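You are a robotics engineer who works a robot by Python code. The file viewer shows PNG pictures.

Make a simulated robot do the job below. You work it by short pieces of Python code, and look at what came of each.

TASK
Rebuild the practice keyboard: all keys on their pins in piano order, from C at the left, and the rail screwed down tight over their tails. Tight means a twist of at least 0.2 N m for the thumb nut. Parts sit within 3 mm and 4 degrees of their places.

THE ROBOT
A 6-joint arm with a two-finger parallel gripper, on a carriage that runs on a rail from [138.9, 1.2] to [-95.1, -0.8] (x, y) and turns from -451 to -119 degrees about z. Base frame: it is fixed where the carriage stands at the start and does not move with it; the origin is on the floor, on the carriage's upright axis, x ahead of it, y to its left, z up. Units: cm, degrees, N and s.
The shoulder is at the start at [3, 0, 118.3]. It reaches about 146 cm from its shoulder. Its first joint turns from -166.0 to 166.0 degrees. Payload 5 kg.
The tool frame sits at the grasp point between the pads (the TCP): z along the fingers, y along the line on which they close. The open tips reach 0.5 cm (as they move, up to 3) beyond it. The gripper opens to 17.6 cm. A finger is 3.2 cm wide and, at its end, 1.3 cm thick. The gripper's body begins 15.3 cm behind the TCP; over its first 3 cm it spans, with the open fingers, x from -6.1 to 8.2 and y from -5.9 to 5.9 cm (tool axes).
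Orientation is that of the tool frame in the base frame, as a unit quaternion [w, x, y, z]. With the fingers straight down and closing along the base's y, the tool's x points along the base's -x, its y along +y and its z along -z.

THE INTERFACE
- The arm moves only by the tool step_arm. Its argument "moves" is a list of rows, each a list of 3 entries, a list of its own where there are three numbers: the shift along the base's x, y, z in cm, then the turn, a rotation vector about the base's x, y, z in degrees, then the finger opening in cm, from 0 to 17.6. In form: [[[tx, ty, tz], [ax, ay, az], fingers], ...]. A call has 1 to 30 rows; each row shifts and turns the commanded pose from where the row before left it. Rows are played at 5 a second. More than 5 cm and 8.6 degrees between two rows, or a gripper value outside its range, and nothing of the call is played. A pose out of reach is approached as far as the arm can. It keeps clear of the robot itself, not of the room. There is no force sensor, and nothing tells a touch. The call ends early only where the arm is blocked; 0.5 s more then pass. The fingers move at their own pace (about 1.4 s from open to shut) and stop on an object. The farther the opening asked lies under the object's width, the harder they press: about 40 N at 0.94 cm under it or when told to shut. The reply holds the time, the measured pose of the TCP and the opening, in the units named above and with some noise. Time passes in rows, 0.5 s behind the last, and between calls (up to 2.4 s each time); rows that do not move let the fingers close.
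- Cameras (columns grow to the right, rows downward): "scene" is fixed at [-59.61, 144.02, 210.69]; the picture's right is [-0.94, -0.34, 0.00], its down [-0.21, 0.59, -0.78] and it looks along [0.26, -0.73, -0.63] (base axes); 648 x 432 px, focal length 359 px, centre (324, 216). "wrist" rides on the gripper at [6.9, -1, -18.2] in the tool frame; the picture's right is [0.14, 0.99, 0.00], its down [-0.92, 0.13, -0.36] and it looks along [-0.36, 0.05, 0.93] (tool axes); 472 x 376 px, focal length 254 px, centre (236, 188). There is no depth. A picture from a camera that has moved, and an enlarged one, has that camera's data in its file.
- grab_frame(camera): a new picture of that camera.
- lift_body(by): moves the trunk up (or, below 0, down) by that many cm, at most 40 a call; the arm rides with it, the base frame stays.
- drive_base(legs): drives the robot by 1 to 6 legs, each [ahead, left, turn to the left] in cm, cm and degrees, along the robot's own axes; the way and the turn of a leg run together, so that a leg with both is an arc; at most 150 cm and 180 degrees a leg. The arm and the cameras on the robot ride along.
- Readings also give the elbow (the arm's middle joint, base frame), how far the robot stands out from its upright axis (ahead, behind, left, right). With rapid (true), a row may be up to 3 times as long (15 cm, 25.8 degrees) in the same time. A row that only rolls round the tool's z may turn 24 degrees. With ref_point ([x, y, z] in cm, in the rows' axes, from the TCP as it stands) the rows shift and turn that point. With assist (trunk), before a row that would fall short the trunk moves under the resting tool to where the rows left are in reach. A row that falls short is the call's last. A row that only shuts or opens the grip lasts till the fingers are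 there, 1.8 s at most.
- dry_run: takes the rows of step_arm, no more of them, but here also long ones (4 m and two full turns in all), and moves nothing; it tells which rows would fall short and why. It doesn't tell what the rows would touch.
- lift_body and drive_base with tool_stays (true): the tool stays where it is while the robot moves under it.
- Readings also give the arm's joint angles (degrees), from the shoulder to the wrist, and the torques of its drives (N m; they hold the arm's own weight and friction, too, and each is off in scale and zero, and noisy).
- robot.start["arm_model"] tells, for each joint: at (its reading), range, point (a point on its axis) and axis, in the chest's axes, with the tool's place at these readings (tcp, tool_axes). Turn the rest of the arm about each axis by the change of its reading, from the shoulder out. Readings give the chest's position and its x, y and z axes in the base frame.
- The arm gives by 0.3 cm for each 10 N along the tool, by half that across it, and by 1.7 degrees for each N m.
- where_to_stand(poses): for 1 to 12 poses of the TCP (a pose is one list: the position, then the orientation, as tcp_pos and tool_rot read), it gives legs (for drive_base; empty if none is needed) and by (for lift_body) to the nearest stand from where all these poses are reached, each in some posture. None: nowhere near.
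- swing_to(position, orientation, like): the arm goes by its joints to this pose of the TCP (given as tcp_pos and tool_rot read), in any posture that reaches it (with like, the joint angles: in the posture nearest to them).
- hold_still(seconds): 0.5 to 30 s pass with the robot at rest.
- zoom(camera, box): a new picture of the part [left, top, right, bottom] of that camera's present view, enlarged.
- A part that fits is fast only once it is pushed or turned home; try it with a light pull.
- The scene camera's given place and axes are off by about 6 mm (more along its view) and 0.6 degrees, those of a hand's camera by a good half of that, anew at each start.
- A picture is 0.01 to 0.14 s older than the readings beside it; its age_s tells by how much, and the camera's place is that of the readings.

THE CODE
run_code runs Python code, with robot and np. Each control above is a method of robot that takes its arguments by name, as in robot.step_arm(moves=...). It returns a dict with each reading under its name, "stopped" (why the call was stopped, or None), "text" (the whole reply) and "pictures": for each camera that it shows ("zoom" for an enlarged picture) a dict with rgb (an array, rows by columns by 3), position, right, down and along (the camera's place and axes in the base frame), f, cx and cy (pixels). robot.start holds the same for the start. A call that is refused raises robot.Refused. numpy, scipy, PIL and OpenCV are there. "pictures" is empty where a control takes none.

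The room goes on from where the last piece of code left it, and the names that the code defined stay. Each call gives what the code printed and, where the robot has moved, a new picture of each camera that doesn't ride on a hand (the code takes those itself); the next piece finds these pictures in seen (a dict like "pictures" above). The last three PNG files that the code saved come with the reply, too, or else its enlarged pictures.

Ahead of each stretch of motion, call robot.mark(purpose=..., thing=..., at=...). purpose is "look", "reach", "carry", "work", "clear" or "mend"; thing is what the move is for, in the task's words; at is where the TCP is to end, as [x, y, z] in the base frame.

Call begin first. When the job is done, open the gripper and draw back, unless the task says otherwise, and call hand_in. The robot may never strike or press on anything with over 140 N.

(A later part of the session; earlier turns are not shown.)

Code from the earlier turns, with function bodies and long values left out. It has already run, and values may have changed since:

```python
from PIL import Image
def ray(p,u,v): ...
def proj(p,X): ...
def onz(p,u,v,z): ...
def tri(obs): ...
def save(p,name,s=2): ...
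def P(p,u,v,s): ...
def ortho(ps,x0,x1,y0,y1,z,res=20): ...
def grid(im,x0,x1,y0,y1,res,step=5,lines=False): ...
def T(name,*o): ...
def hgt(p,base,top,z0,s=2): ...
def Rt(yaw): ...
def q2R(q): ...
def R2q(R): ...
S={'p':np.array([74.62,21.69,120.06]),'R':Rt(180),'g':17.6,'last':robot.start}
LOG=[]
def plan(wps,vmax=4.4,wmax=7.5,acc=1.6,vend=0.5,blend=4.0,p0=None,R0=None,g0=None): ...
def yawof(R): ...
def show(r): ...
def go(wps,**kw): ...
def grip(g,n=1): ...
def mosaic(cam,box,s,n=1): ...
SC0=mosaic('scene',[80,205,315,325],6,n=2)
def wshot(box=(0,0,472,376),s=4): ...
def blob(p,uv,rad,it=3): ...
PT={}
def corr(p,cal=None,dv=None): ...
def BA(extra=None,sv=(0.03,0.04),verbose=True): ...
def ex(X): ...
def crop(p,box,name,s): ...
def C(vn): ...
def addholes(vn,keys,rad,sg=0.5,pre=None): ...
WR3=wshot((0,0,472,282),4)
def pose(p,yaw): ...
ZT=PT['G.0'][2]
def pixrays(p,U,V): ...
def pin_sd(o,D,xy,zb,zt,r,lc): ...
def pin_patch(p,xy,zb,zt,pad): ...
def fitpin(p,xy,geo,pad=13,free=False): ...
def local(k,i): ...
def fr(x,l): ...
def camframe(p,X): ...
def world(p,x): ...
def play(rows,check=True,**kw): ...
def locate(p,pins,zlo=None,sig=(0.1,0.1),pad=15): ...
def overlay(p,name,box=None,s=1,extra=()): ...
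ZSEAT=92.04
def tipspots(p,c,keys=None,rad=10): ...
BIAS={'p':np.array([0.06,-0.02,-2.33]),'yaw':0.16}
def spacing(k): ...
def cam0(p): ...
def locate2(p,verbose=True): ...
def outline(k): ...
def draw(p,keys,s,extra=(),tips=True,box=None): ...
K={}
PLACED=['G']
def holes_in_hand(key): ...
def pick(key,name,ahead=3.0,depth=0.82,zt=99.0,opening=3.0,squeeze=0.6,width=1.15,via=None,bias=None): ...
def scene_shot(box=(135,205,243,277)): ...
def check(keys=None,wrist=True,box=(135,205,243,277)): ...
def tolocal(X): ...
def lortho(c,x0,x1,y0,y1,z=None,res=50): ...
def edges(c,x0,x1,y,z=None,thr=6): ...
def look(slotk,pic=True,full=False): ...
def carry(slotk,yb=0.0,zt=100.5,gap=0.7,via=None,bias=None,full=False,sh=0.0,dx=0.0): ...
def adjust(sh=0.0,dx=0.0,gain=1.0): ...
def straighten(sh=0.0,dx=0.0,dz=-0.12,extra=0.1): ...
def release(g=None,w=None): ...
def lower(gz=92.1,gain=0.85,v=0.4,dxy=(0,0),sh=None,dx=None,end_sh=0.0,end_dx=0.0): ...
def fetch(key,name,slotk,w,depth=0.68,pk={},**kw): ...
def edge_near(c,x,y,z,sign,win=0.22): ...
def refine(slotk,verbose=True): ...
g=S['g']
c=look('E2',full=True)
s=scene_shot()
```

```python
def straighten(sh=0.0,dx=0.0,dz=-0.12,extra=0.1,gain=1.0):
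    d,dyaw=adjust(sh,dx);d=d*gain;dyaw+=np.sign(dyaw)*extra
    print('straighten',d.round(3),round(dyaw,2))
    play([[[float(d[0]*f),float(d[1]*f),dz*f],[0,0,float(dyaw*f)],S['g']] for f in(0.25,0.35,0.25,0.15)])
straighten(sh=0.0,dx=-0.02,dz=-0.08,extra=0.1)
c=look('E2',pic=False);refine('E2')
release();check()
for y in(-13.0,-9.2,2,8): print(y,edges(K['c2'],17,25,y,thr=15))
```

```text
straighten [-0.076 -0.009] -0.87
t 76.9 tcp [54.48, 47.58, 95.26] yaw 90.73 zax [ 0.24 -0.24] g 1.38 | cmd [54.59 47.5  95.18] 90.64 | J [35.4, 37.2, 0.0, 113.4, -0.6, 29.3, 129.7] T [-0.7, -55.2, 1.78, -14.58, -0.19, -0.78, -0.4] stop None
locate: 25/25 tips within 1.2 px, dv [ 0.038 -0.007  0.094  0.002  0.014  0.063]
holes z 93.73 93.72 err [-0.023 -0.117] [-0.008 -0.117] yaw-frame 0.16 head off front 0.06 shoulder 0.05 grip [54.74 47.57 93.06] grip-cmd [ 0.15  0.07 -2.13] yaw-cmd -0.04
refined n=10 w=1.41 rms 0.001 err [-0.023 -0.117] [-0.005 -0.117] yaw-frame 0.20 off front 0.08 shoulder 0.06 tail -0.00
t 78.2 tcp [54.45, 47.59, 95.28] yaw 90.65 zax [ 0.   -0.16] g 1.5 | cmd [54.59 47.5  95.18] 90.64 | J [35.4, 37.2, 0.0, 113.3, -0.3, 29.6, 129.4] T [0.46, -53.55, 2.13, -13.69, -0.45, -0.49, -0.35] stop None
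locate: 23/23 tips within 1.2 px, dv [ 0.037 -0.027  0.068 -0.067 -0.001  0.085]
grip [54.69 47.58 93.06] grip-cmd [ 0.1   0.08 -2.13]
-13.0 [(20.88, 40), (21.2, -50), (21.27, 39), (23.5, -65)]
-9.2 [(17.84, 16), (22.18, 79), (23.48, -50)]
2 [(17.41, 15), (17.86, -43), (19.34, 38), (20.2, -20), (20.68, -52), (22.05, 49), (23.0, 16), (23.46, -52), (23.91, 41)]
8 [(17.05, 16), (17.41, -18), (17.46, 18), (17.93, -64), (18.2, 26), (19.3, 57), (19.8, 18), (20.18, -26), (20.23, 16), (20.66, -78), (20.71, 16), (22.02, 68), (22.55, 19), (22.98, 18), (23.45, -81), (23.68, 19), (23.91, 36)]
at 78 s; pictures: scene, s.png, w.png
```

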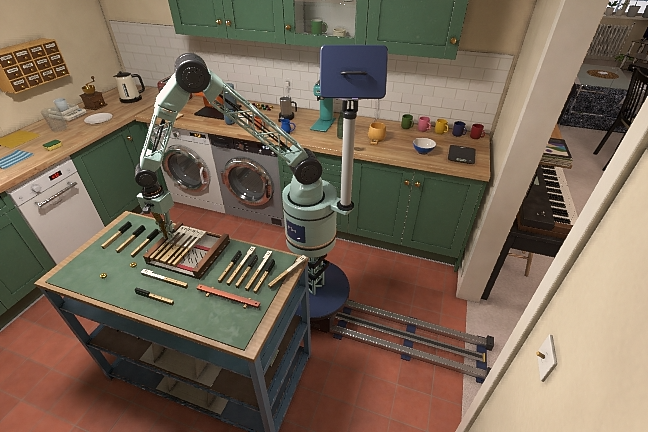

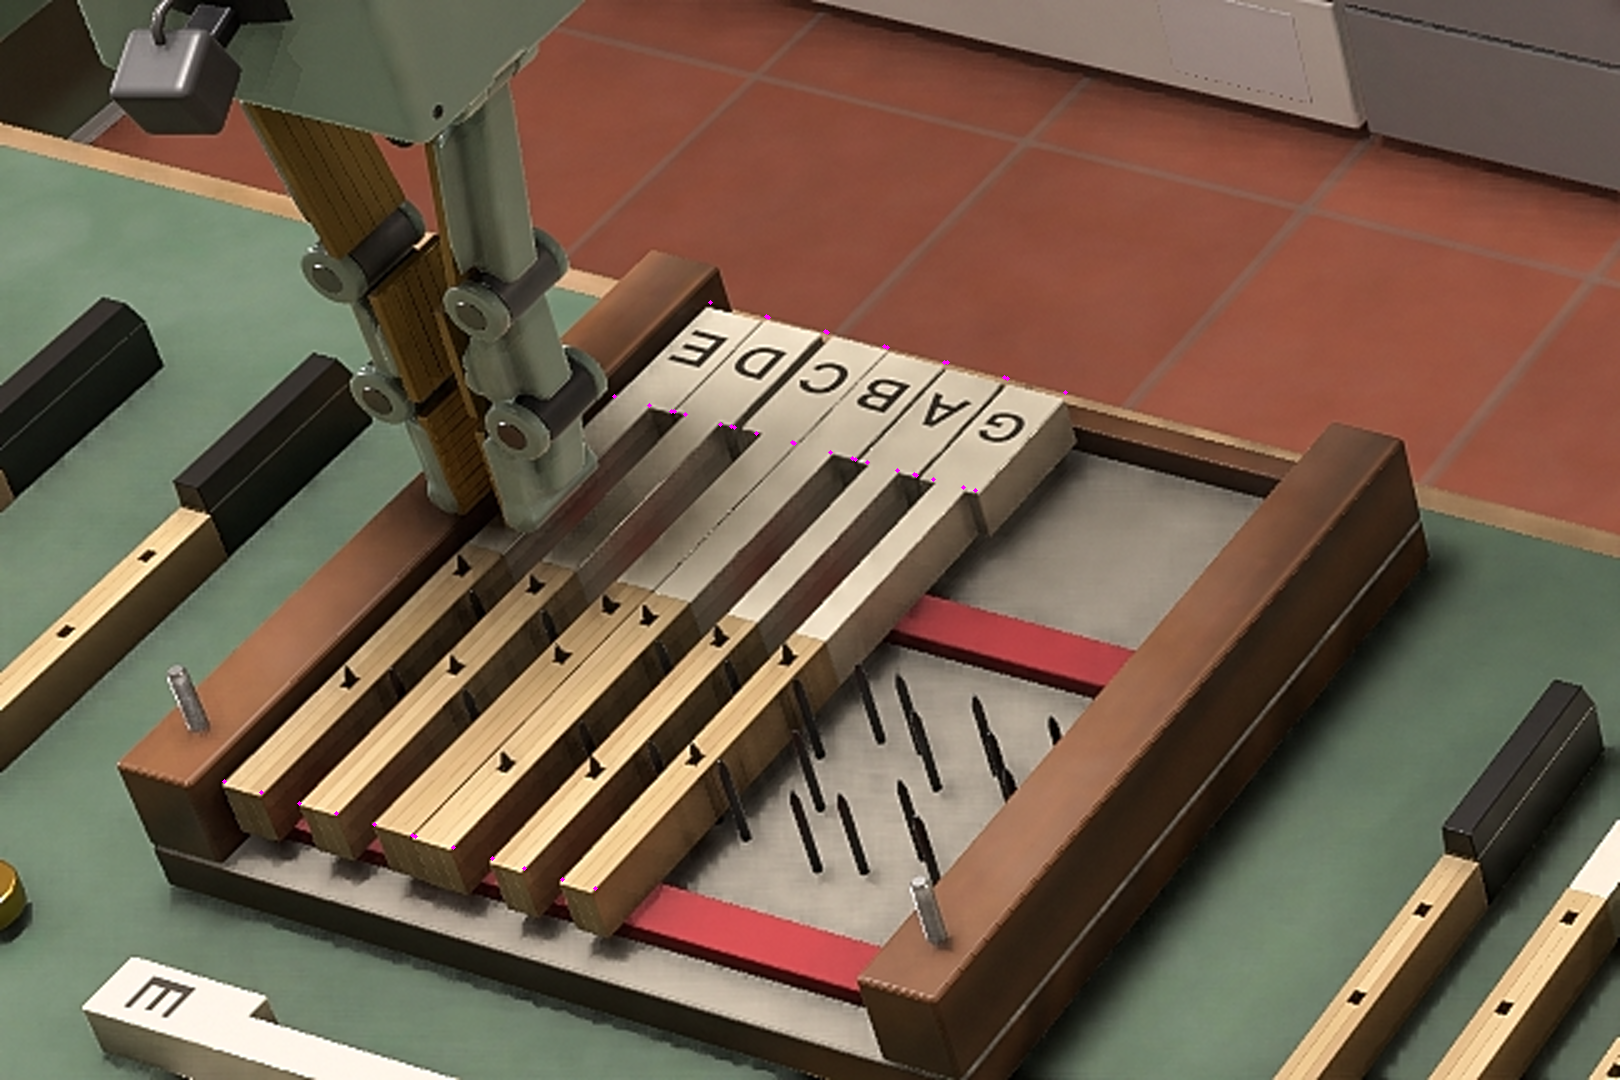

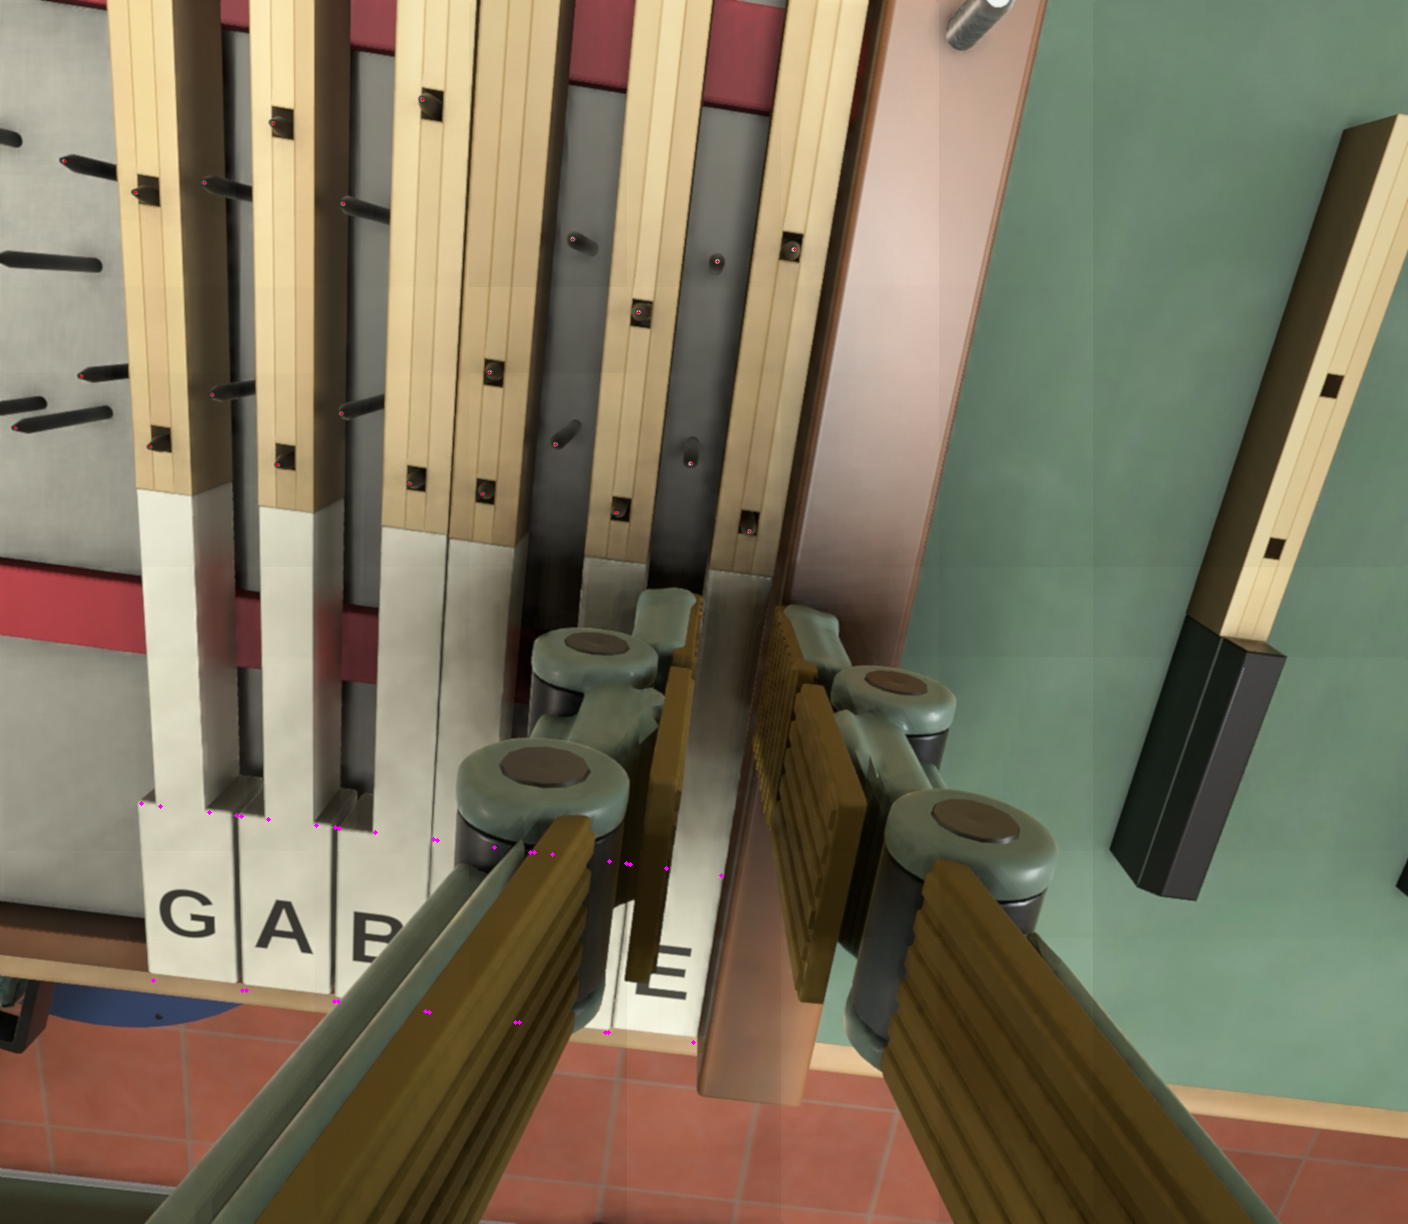

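```python
crop(SC0,(385,130,495,225),'c1.png',11);crop(WR3,(1390,590,1610,880),'c2.png',4)
```

```text
at 78 s; pictures: c1.png, c2.png
```

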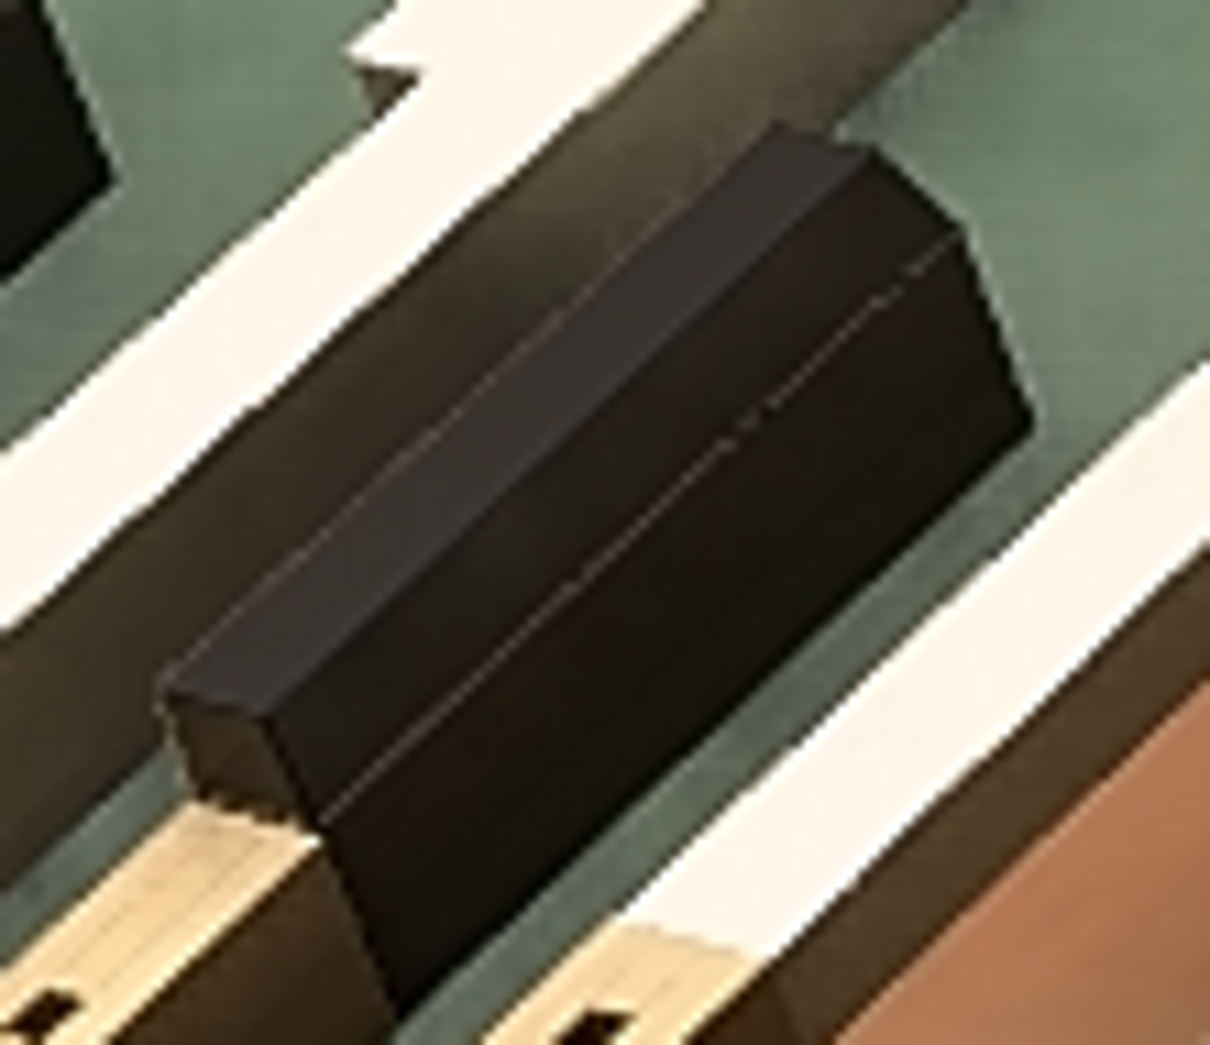

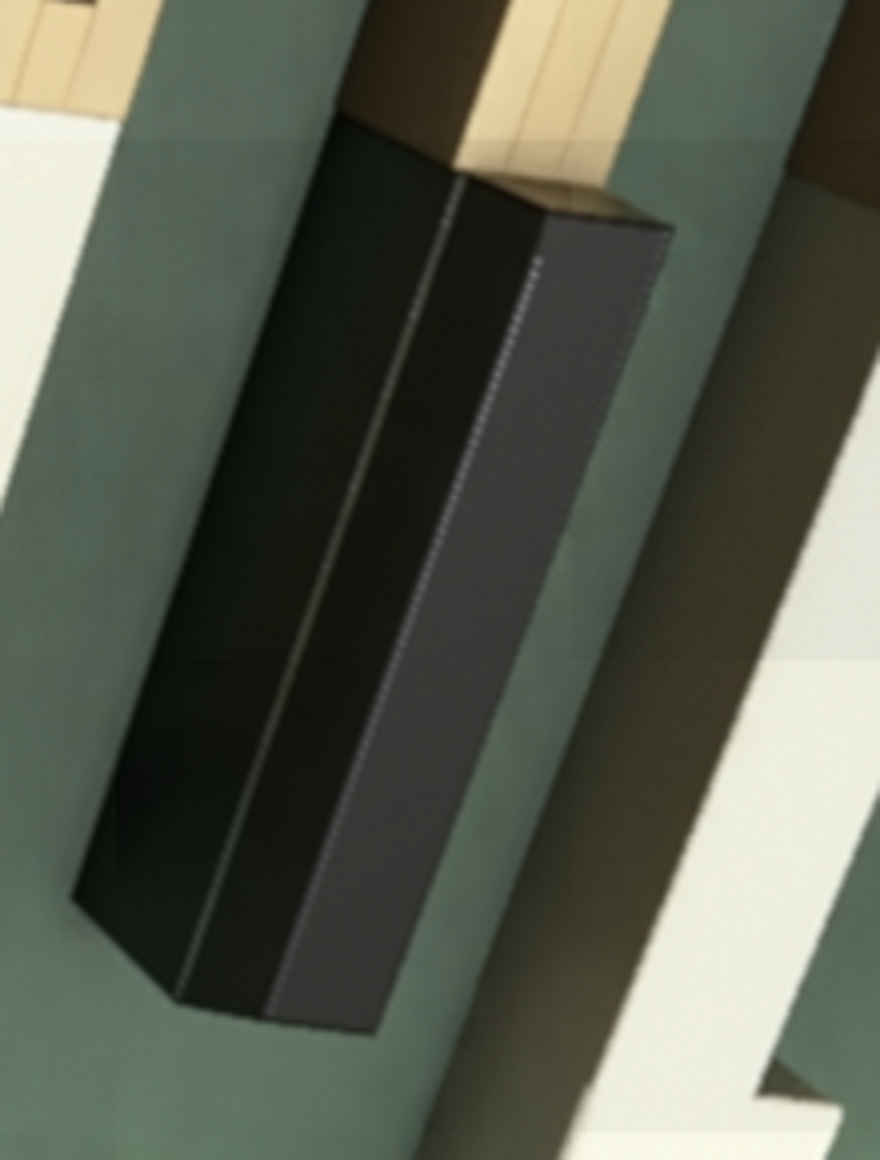

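```python
s0=C('SC0');w3=C('WR3')
for n,a,b_ in [('top rear left',(270,717),(546,210)),('top rear right',(160,692),(674,228)),('top front left',(872,150),(264,1017)),('top front right',(778,122),(376,1034)),('base rear left',(322,838),(453,167)),('base front left',(962,234),(176,1000))]:
    X=T(n,(s0,385+a[0]/11,130+a[1]/11),(w3,1390+b_[0]/4,590+b_[1]/4));print('   rel',(X-PT['k1.0']).round(2))
print(onz(w3,1390+608/4,590+186/4,ZT)-PT['k1.0'])
c=K['c2']
for y in(-8,-6,-2,2,5,8): print(y,[e for e in edges(c,9,23,y,thr=12)])
Image.fromarray(lortho(c,8,25,-14.5,9,res=50)).save('o.png')
```

```text
top rear left [66.97 49.   90.45] [0.019, 0.019]
   rel [-0.52 -2.32  1.19]
top rear right [68.02 49.   90.37] [0.019, 0.019]
   rel [ 0.53 -2.33  1.12]
top front left [67.04 42.23 90.51] [0.012, 0.012]
   rel [-0.46 -9.1   1.26]
top front right [67.98 42.19 90.49] [0.031, 0.031]
   rel [ 0.49 -9.13  1.24]
base rear left [66.9  49.02 89.25] [0.002, 0.002]
   rel [-0.6 -2.3  0. ]
base front left [67.02 41.76 89.27] [0.019, 0.019]
   rel [-0.48 -9.57  0.02]
[ 6.45762315e-01 -2.27445551e+00  1.03840895e-03]
-8 [(9.8, 38), (10.95, -48), (12.36, 57), (13.52, -46), (14.93, 58), (16.32, -41), (16.38, 41), (16.91, -37), (22.16, 57)]
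-6 [(9.8, 40), (10.95, -44), (11.8, -35), (12.37, 54), (13.52, -38), (14.16, -24), (14.96, 46), (16.34, -47), (16.39, 39), (21.38, 22), (22.16, 12)]
-2 [(9.82, 43), (10.96, -49), (11.82, -28), (12.1, 14), (12.38, 58), (13.52, -45), (14.16, -30), (14.37, 12), (14.97, 48), (16.37, -51), (16.43, 52), (17.81, -18), (19.34, 42), (20.61, 22), (21.79, -18)]
2 [(9.84, 21), (10.18, -18), (10.22, 13), (10.63, 14), (10.98, -59), (11.85, -21), (12.05, 25), (12.38, 43), (12.72, -21), (12.78, 14), (13.16, -21), (13.54, -53), (14.18, -14), (14.37, 14), (15.0, 37), (15.46, -20), (15.52, 14), (15.88, -14), (15.95, 16), (16.39, -69), (16.45, 51), (16.93, -19), (17.41, 15), (17.87, -43), (19.34, 38), (19.77, -12), (19.82, 14), (20.2, -20), (20.26, 13), (20.69, -52), (22.05, 49), (22.52, -12), (22.57, 14)]
5 [(9.82, 70), (10.21, -39), (10.62, 30), (11.0, -74), (11.5, -14), (12.38, 77), (12.73, -22), (12.79, 15), (13.16, -23), (13.21, 13), (13.54, -76), (14.07, 14), (14.12, -17), (15.0, 66), (15.48, -21), (15.54, 13), (15.91, -14), (15.96, 17), (16.43, -80), (16.48, 59), (16.95, -15), (17.02, 16), (17.38, -17), (17.44, 17), (17.89, -61), (18.27, 12), (18.43, -14), (18.48, 13), (18.55, -20), (19.31, 39), (19.76, -12), (19.8, 17), (20.2, -25), (20.24, 15), (20.68, -66), (20.73, 24), (21.2, -16), (21.32, 24), (21.38, -22), (21.49, 21), (22.04, 59), (22.52, -13), (22.56, 15), (22.98, 14)]
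8 [(11.0, -17), (11.88, 20), (12.38, 60), (12.75, -21), (12.79, 15), (13.16, -24), (13.54, -74), (14.2, 29), (15.03, 55), (15.5, -19), (15.55, 14), (15.93, -18), (15.97, 16), (16.45, -86), (16.5, 68), (17.0, -16), (17.05, 16), (17.41, -18), (17.46, 18), (17.93, -64), (18.2, 26), (19.3, 57), (19.8, 18), (20.18, -26), (20.23, 16), (20.66, -78), (20.71, 16), (21.96, -12), (22.02, 68), (22.55, 19), (22.93, -14), (22.98, 15)]
at 78 s; pictures: o.png
```

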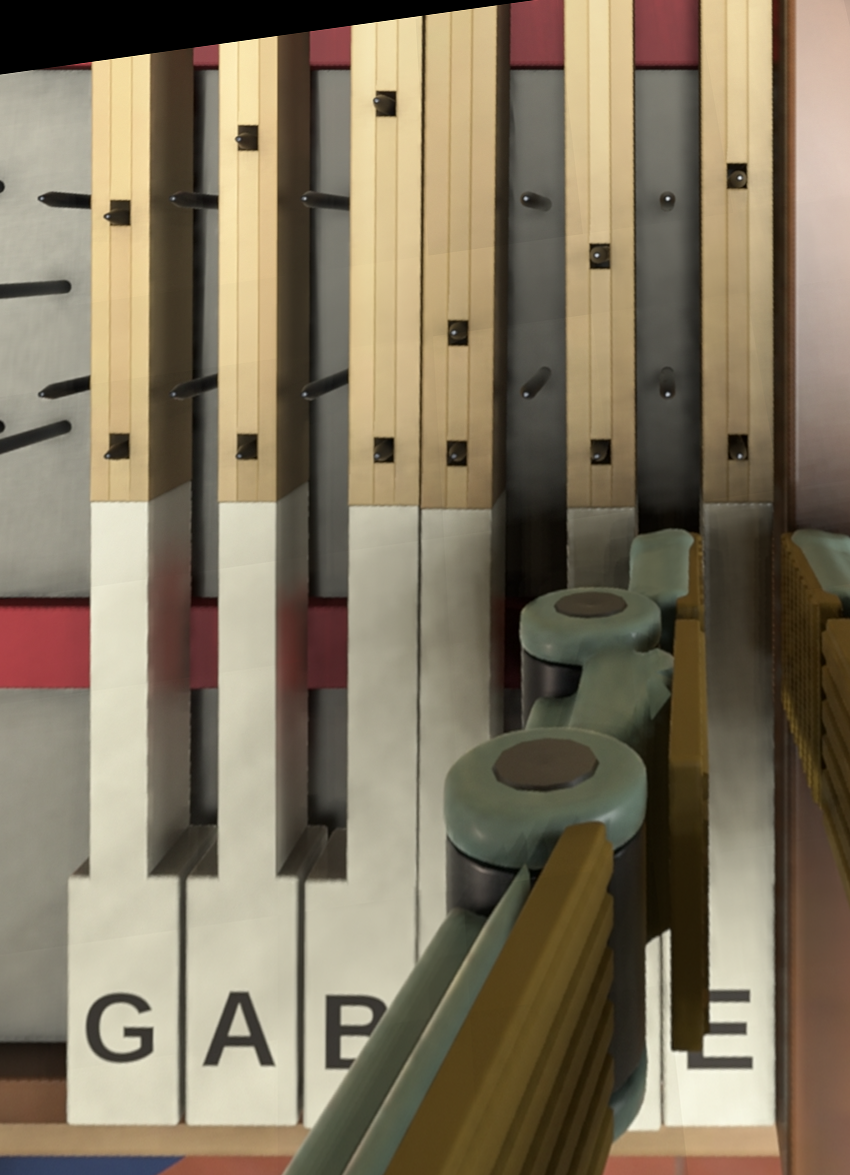

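```python
def fetchb(key,slotk,name,depth=-0.5,pk={},**kw):
    pick(key,name,ahead=4.1,depth=depth,width=1.1,**pk);K['w']=1.2;K['gw']=S['last']['gripper_width']
    assert -0.85<K['rel'][0][2]<-0.15 and 0.9<K['gw']<1.3
    c=carry(slotk,zt=101.5,**kw);refine(slotk);return c
c=fetchb('k1','D#2','black key for upper D sharp',yb=0.0,sh=0.2,dx=0.0,full=True,pk=dict(bias=np.array([0.0,0.03,-2.35])))
```

```text
t 80.5 tcp [67.3, 47.07, 91.88] yaw 90.65 zax [ 0.08 -0.08] g 2.95 | cmd [67.53 47.2  92.1 ] 90.51 | J [41.7, 45.0, 0.0, 99.7, -0.2, 35.3, 123.0] T [1.33, -64.25, 0.62, -17.84, -0.57, -0.7, -0.06] stop None
t 81.2 tcp [67.34, 47.07, 91.86] yaw 90.65 zax [ 0.08 -0.08] g 1.12 | cmd [67.53 47.2  92.1 ] 90.51 | J [41.7, 45.0, 0.0, 99.7, -0.2, 35.2, 123.0] T [2.48, -64.54, 0.0, -17.94, -0.36, -0.41, -0.32] stop None
k1 scale 1.0016 hole0-grip [-0.059  4.251 -0.368] yaw 90.54 moved [ 0.02  0.01 -0.03]
t 83.5 tcp [53.03, 47.46, 98.01] yaw 90.65 zax [ 0.08 -0.08] g 1.12 | cmd [53.25 47.42 98.07] 90.64 | J [34.8, 34.5, 0.0, 114.3, -0.3, 31.2, 129.9] T [1.65, -53.94, -0.34, -15.57, -0.67, -0.58, -0.06] stop None
locate: 28/28 tips within 1.2 px, dv [ 0.127 -0.025  0.068 -0.035 -0.047  0.112]
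holes z 95.42 95.42 err [-0.032  0.025] [-0.02   0.025] yaw-frame 0.18 head off front 0.07 shoulder 0.06 grip [53.37 47.44 95.79] grip-cmd [ 0.11  0.01 -2.28] yaw-cmd -0.02
refined n=10 w=1.19 rms 0.001 err [-0.022  0.025] [-0.003  0.026] yaw-frame 0.28 off front 0.09 shoulder 0.07 tail -0.02
at 83 s; pictures: scene, w.png
```

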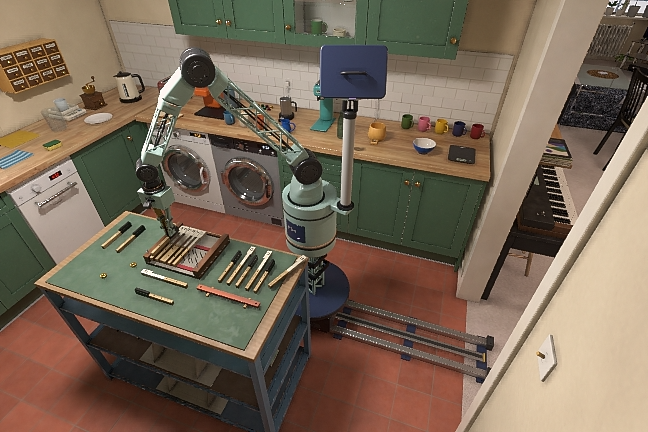

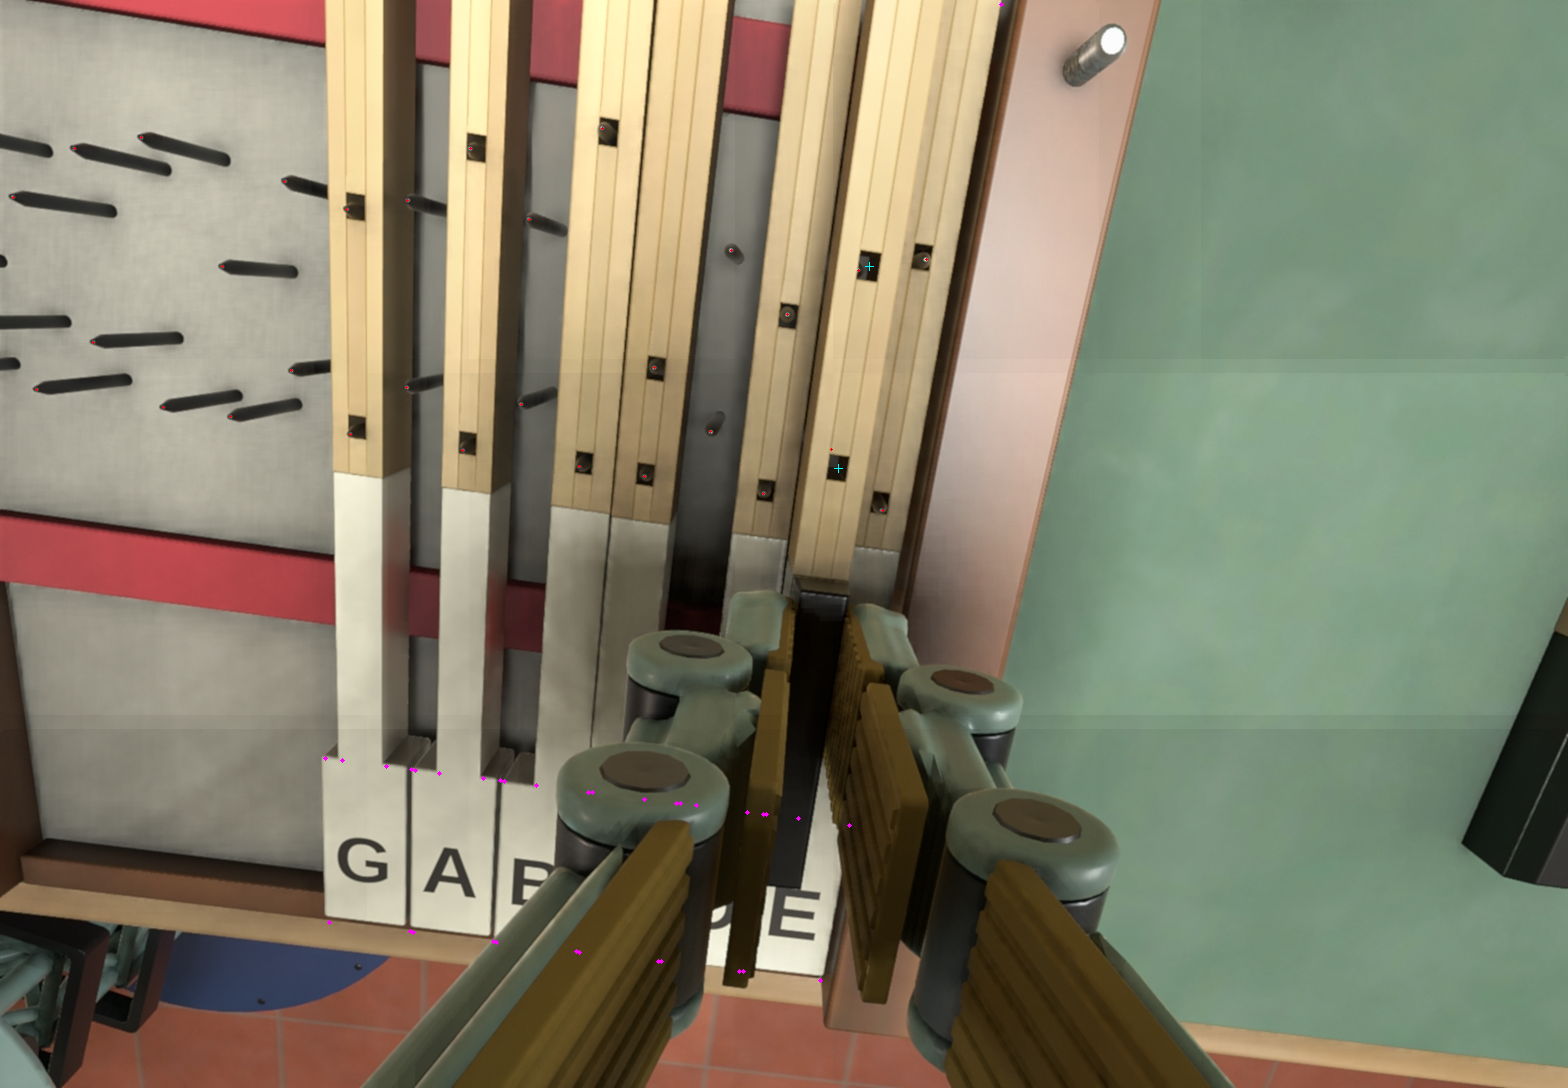

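```python
def seatb(sh,dx,dy=0.04,above=0.02):
    gz=ZSEAT+above-K['rel'][0][2]
    lower(gz=gz,sh=sh,dx=dx,end_sh=sh,end_dx=dx,dxy=(0,dy))
    c=look(K['slot'],full=True);refine(K['slot'])
seatb(0.25,0.0)
```

```text
corr [-0.011  0.062] 0.0 dz -3.36
t 85.5 tcp [53.11, 47.47, 94.73] yaw 90.81 zax [0.08 0.08] g 1.12 | cmd [53.24 47.48 94.7 ] 90.64 | J [34.9, 37.0, 0.0, 115.1, -0.1, 27.8, 129.7] T [2.39, -53.13, 0.72, -13.29, -1.01, -0.24, -0.23] stop None
locate: 26/26 tips within 1.2 px, dv [ 0.041 -0.008  0.07  -0.067 -0.023  0.048]
holes z 92.16 92.17 err [-0.031 -0.018] [-0.011 -0.018] yaw-frame 0.31 head off front 0.10 shoulder 0.08 grip [53.38 47.48 92.51] grip-cmd [ 0.14 -0.   -2.2 ] yaw-cmd 0.11
refined n=10 w=1.21 rms 0.001 err [-0.031 -0.018] [-0.012 -0.018] yaw-frame 0.28 off front 0.10 shoulder 0.08 tail -0.01
at 85 s; pictures: scene, w.png
```

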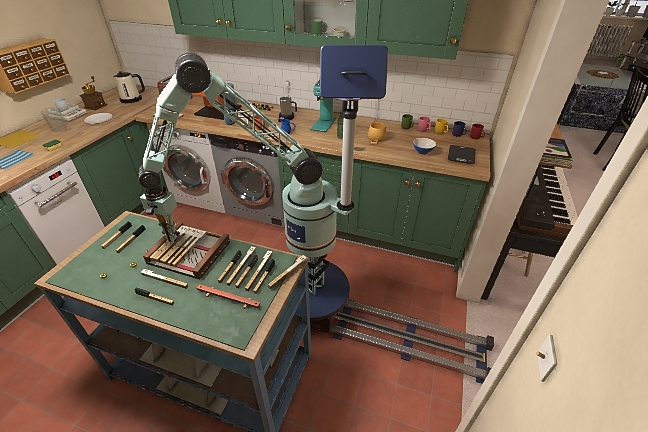

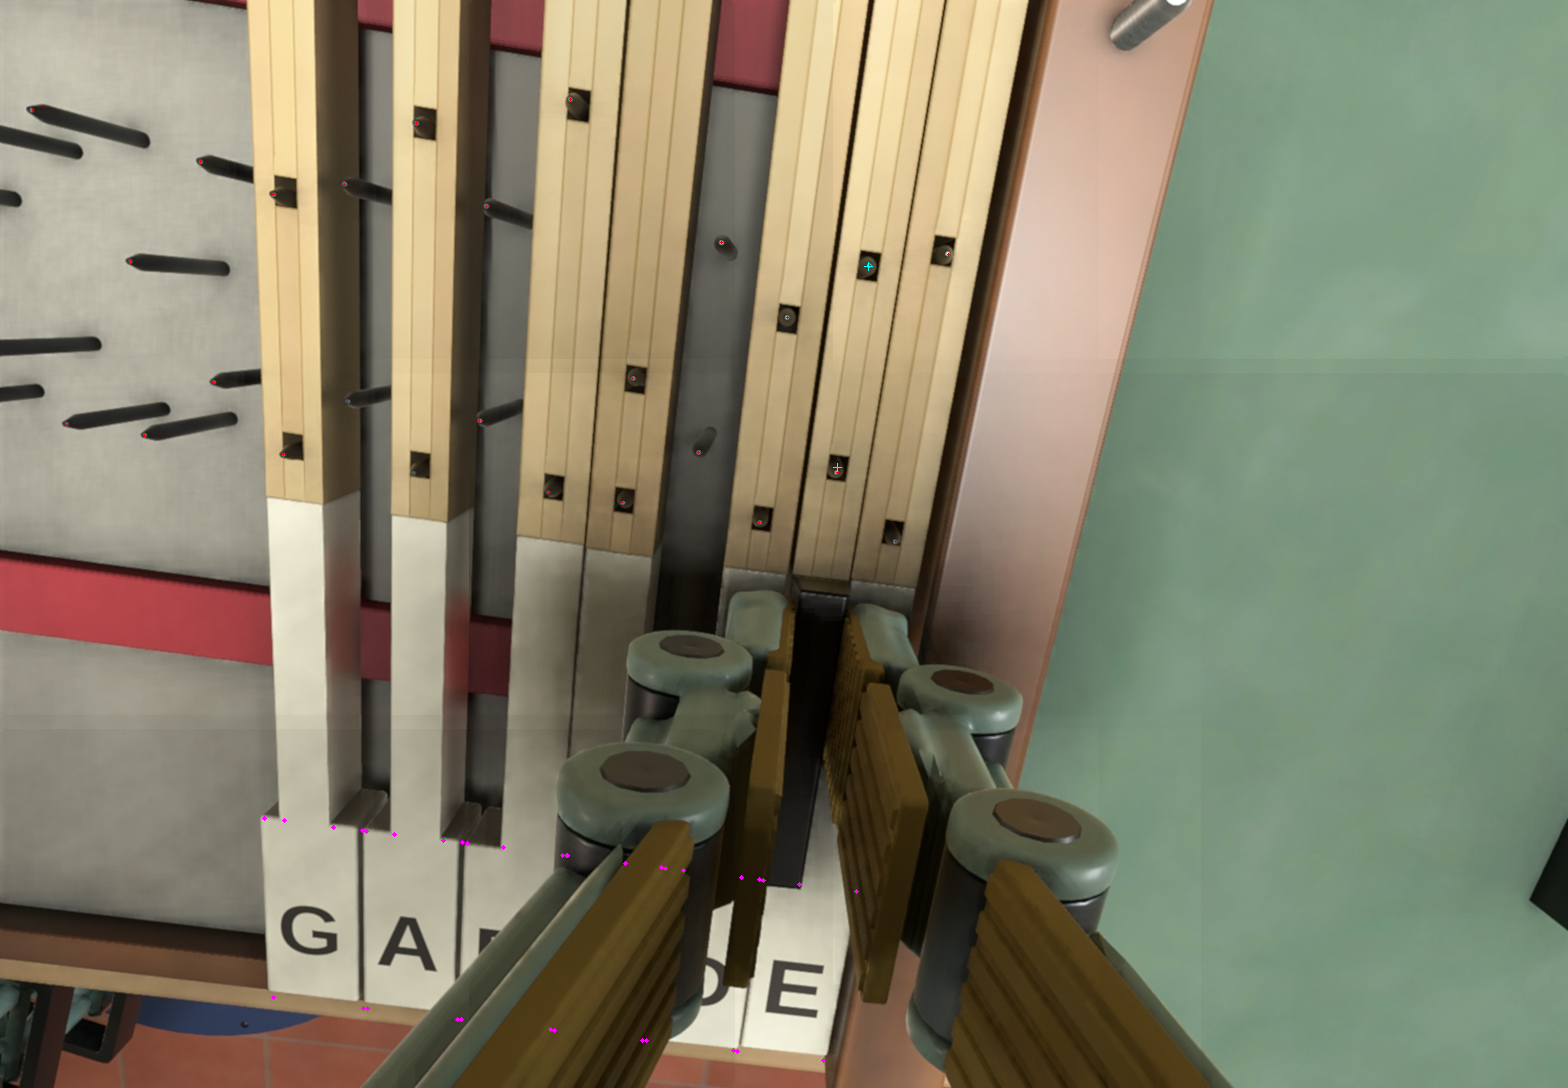

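```python
def releaseb(g=1.5):
    robot.mark(purpose='clear',thing=K['name'],at=[float(x) for x in (S['p']+[0,0,4]).round(1)])
    grip(g)
    if K['slot'] not in PLACED: PLACED.append(K['slot'])
releaseb()
c=fetchb('k2','C#2','black key for upper C sharp',depth=-0.55,yb=0.05,sh=-0.05,dx=-0.01,full=True,pk=dict(zt=99.5,bias=np.array([0.0,0.0,-2.38])))
```

```text
t 86.0 tcp [53.16, 47.37, 94.56] yaw 90.81 zax [0. 0.] g 1.52 | cmd [53.24 47.48 94.7 ] 90.64 | J [34.9, 37.1, 0.0, 115.1, -0.1, 27.7, 129.7] T [0.42, -55.04, 1.26, -14.61, -0.36, -0.29, -0.25] stop None
t 88.6 tcp [76.26, 47.19, 92.1] yaw 90.32 zax [ 0.24 -0.4 ] g 2.93 | cmd [76.31 47.29 92.18] 90.53 | J [44.7, 49.6, 0.0, 87.8, -0.5, 42.6, 120.5] T [-0.09, -70.07, 1.03, -19.14, -0.56, -0.28, -0.26] stop None
t 89.4 tcp [76.25, 47.2, 92.07] yaw 90.32 zax [ 0.33 -0.32] g 1.08 | cmd [76.31 47.29 92.18] 90.53 | J [44.7, 49.6, 0.0, 87.9, -0.5, 42.4, 120.5] T [1.6, -69.5, 0.99, -20.05, -0.32, -0.52, -0.33] stop None
k2 scale 0.9976 hole0-grip [-0.049  4.169 -0.463] yaw 90.38 moved [0.11 0.   0.05]
t 92.3 tcp [50.59, 47.42, 98.17] yaw 90.49 zax [0. 0.] g 1.08 | cmd [50.45 47.48 98.16] 90.34 | J [33.3, 33.5, 0.0, 116.7, -0.4, 29.8, 131.9] T [0.25, -51.96, 1.99, -15.52, -0.55, -0.59, -0.56] stop None
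locate: 30/30 tips within 1.2 px, dv [-0.004  0.099 -0.054 -0.063  0.032  0.036]
holes z 95.35 95.36 err [-0.225 -0.018] [-0.224 -0.018] yaw-frame 0.02 head off front 0.23 shoulder 0.23 grip [50.78 47.54 95.81] grip-cmd [ 0.33  0.06 -2.35] yaw-cmd 0.12
refined n=8 w=1.22 rms 0.002 err [-0.248 -0.018] [-0.234 -0.018] yaw-frame 0.22 off front 0.32 shoulder 0.30 tail 0.23
at 92 s; pictures: scene, w.png
```

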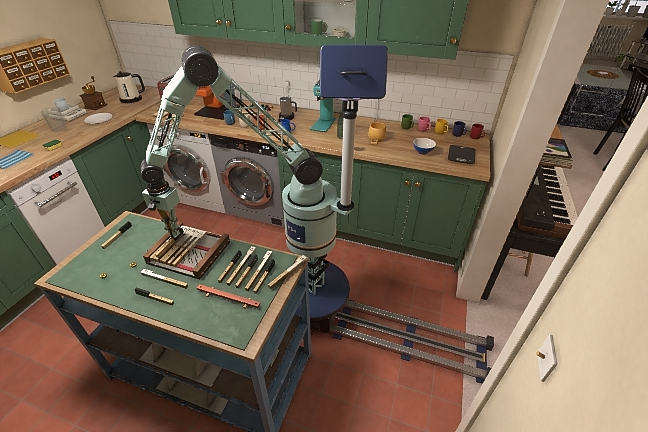

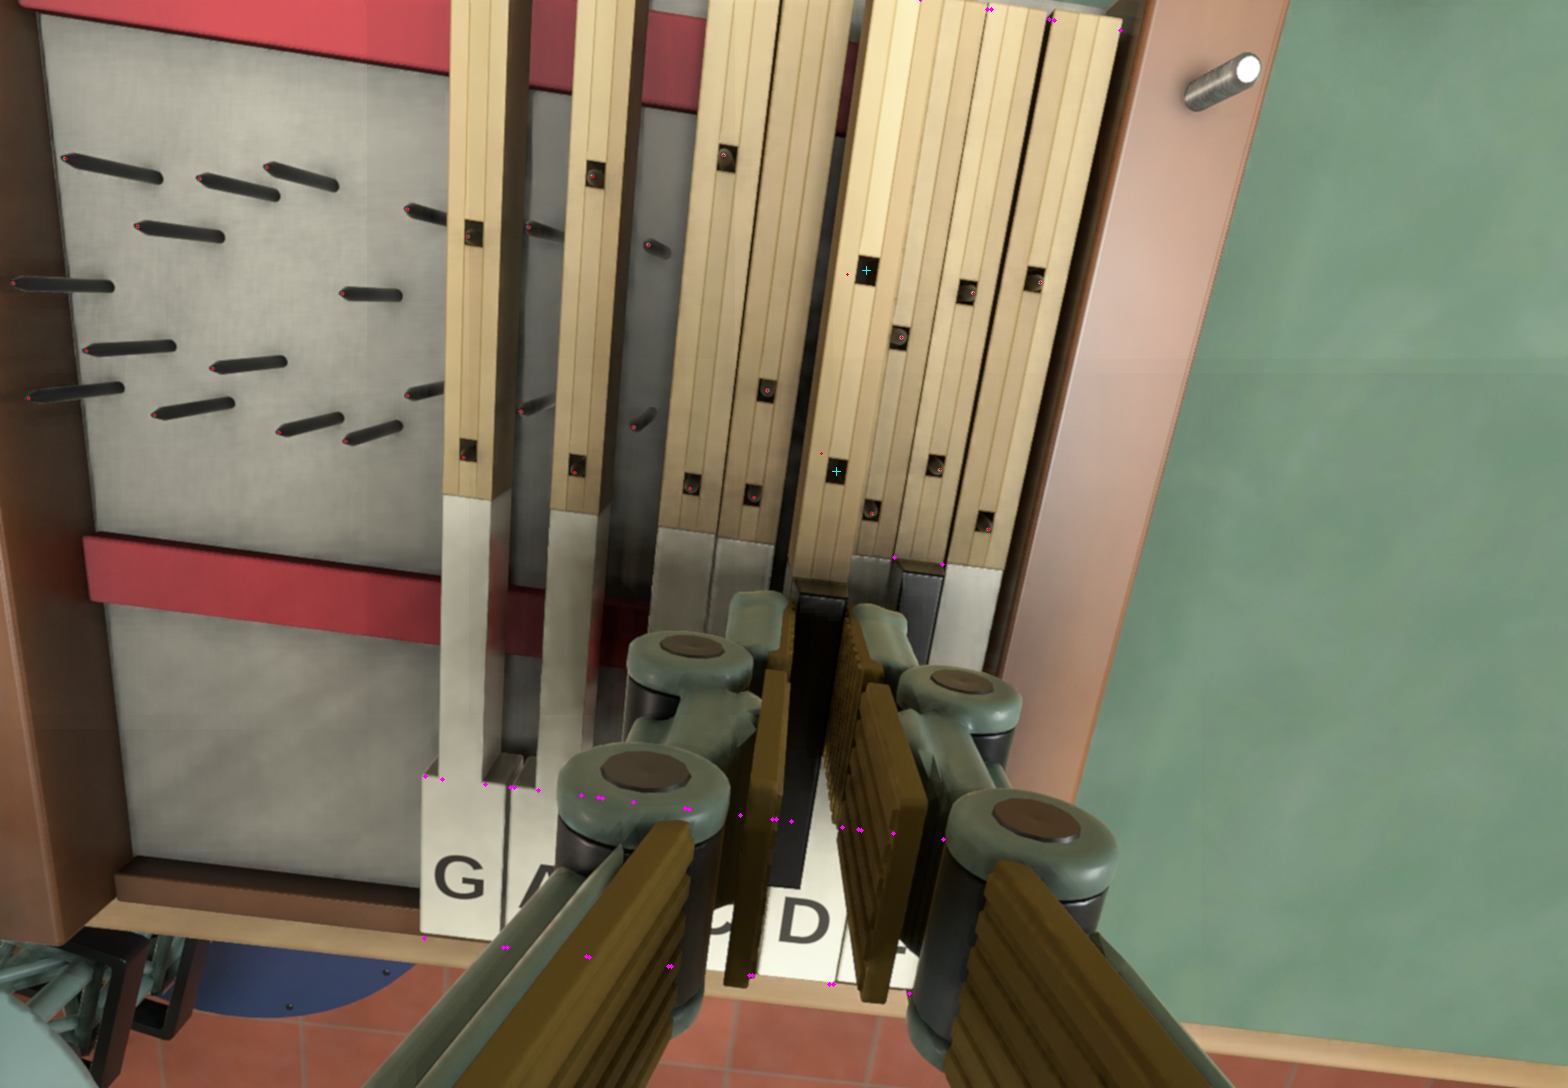

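```python
def approach(sh,dx,dy=0.0,ztop=94.7):
    d,dyaw=adjust(sh,dx,0.95);d=d+[0,dy];dz=ztop-K['h'][0][2]
    play([[[float(d[0]*f),float(d[1]*f),float(dz*h)],[0,0,float(dyaw*f)],S['g']] for f,h in((0.35,0.2),(0.4,0.3),(0.25,0.3),(0,0.2))])
    look(K['slot'],pic=False);refine(K['slot'])
approach(-0.05,-0.0,0.02)
```

```text
t 93.5 tcp [50.22, 47.42, 97.32] yaw 90.49 zax [0.16 0.  ] g 1.08 | cmd [50.19 47.48 97.51] 90.08 | J [33.1, 33.8, 0.0, 117.4, -0.3, 28.7, 132.0] T [-0.99, -52.13, 1.32, -16.03, -0.49, -0.22, -0.39] stop None
locate: 29/29 tips within 1.2 px, dv [-0.071  0.06   0.158 -0.032  0.043  0.009]
holes z 94.75 94.76 err [0.188 0.03 ] [0.202 0.03 ] yaw-frame 0.22 head off front -0.13 shoulder -0.15 grip [50.35 47.49 95.2 ] grip-cmd [ 0.15  0.01 -2.31] yaw-cmd 0.59
refined n=10 w=1.20 rms 0.001 err [0.204 0.03 ] [0.205 0.03 ] yaw-frame 0.01 off front -0.19 shoulder -0.19 tail -0.19
at 93 s; pictures: scene, 538_zoom.png, 539_zoom.png, 540_zoom.png
```

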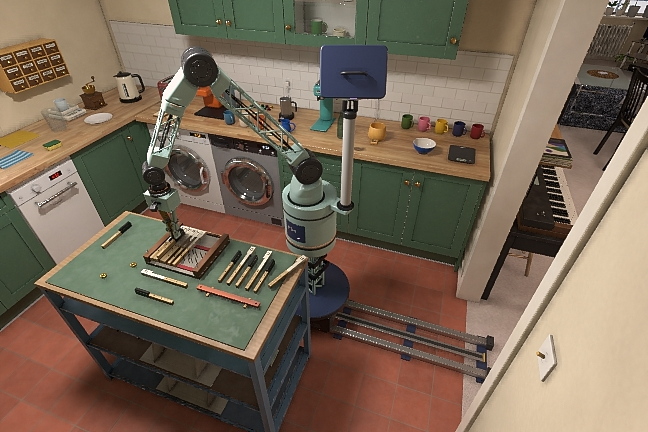

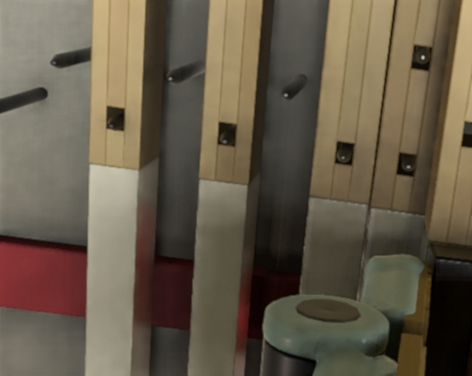

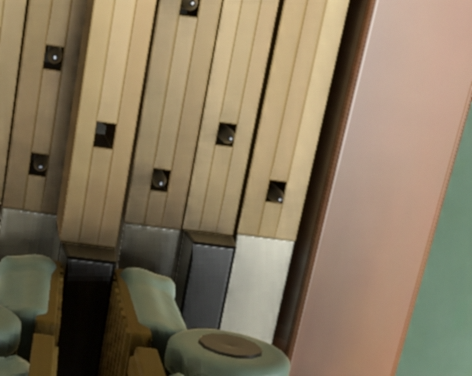

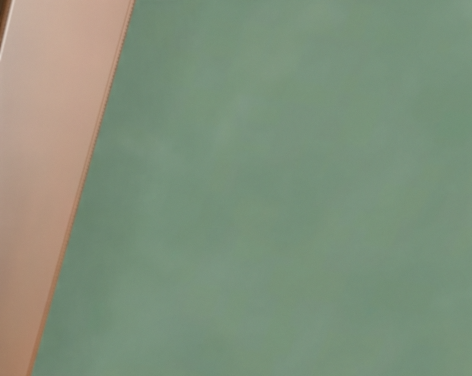

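```python
print(robot.grab_frame(camera='wrist')['text'])
c=look('C#2');refine('C#2')
for p,R_,r_ in LOG[-30:]: print(r_['time_s'],(np.array(r_['tcp_pos'])-p).round(2),round((yawof(q2R(r_['tool_rot']))-yawof(R_)+180)%360-180,2),p.round(1))
```

```text
taken
locate: 29/29 tips within 1.2 px, dv [-0.071  0.06   0.158 -0.031  0.042  0.009]
holes z 94.75 94.76 err [0.204 0.03 ] [0.205 0.03 ] yaw-frame 0.01 head off front -0.20 shoulder -0.20 grip [50.35 47.49 95.2 ] grip-cmd [ 0.15  0.01 -2.31] yaw-cmd 0.38
refined n=10 w=1.20 rms 0.001 err [0.204 0.03 ] [0.205 0.03 ] yaw-frame 0.01 off front -0.19 shoulder -0.19 tail -0.19
40.4 [-0.17  0.05 -0.02] 0.05 [47.7 47.5 94.6]
41.0 [-0.13 -0.04 -0.01] 0.34 [47.6 47.5 94.5]
42.4 [-0.15 -0.05 -0.04] 0.17 [47.6 47.5 94.5]
45.3 [-0.2   0.06 -0.02] 0.28 [71.4 47.1 90.9]
46.0 [-0.23  0.07  0.02] 0.28 [71.4 47.1 90.9]
48.7 [-0.22 -0.01 -0.22] 0.29 [49.1 47.5 97.1]
50.7 [-0.21  0.02  0.01] 0.29 [49.  47.5 94.5]
51.7 [-0.22 -0.08  0.06] 0.13 [49.  47.5 94.5]
56.0 [ 0.06 -0.12 -0.01] 0.12 [44.8 71.8 90.9]
56.7 [ 0.06 -0.12 -0.  ] 0.12 [44.8 71.8 90.9]
60.8 [ 0.03  0.06 -0.05] 0.1 [51.9 47.3 97.1]
63.0 [-0.1   0.05 -0.06] 0.27 [51.8 47.3 94.5]
63.7 [ 0.04 -0.01 -0.  ] 0.46 [51.8 47.3 94.5]
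64.9 [ 0.03  0.03 -0.  ] 0.13 [51.8 47.3 94.5]
69.0 [-0.04  0.02 -0.06] -0.22 [95.7 46.7 90.1]
69.6 [-0.04  0.02 -0.07] -0.22 [95.7 46.7 90.1]
73.1 [-0.01 -0.06 -0.14] -0.1 [54.7 47.4 97. ]
74.6 [-0.12  0.03 -0.1 ] -0.08 [54.6 47.5 96.1]
75.9 [-0.19  0.07  0.04] -0.14 [54.7 47.5 95.3]
76.9 [-0.11  0.08  0.08] 0.09 [54.6 47.5 95.2]
78.2 [-0.14  0.09  0.1 ] 0.01 [54.6 47.5 95.2]
80.5 [-0.23 -0.13 -0.22] 0.14 [67.5 47.2 92.1]
81.2 [-0.19 -0.13 -0.24] 0.14 [67.5 47.2 92.1]
83.5 [-0.22  0.04 -0.06] 0.0 [53.3 47.4 98.1]
85.5 [-0.13 -0.01  0.03] 0.17 [53.2 47.5 94.7]
86.0 [-0.08 -0.11 -0.14] 0.17 [53.2 47.5 94.7]
88.6 [-0.05 -0.1  -0.08] -0.2 [76.3 47.3 92.2]
89.4 [-0.06 -0.09 -0.11] -0.2 [76.3 47.3 92.2]
92.3 [ 0.14 -0.06  0.01] 0.14 [50.4 47.5 98.2]
93.5 [ 0.03 -0.06 -0.19] 0.41 [50.2 47.5 97.5]
at 93 s; pictures: w.png
```

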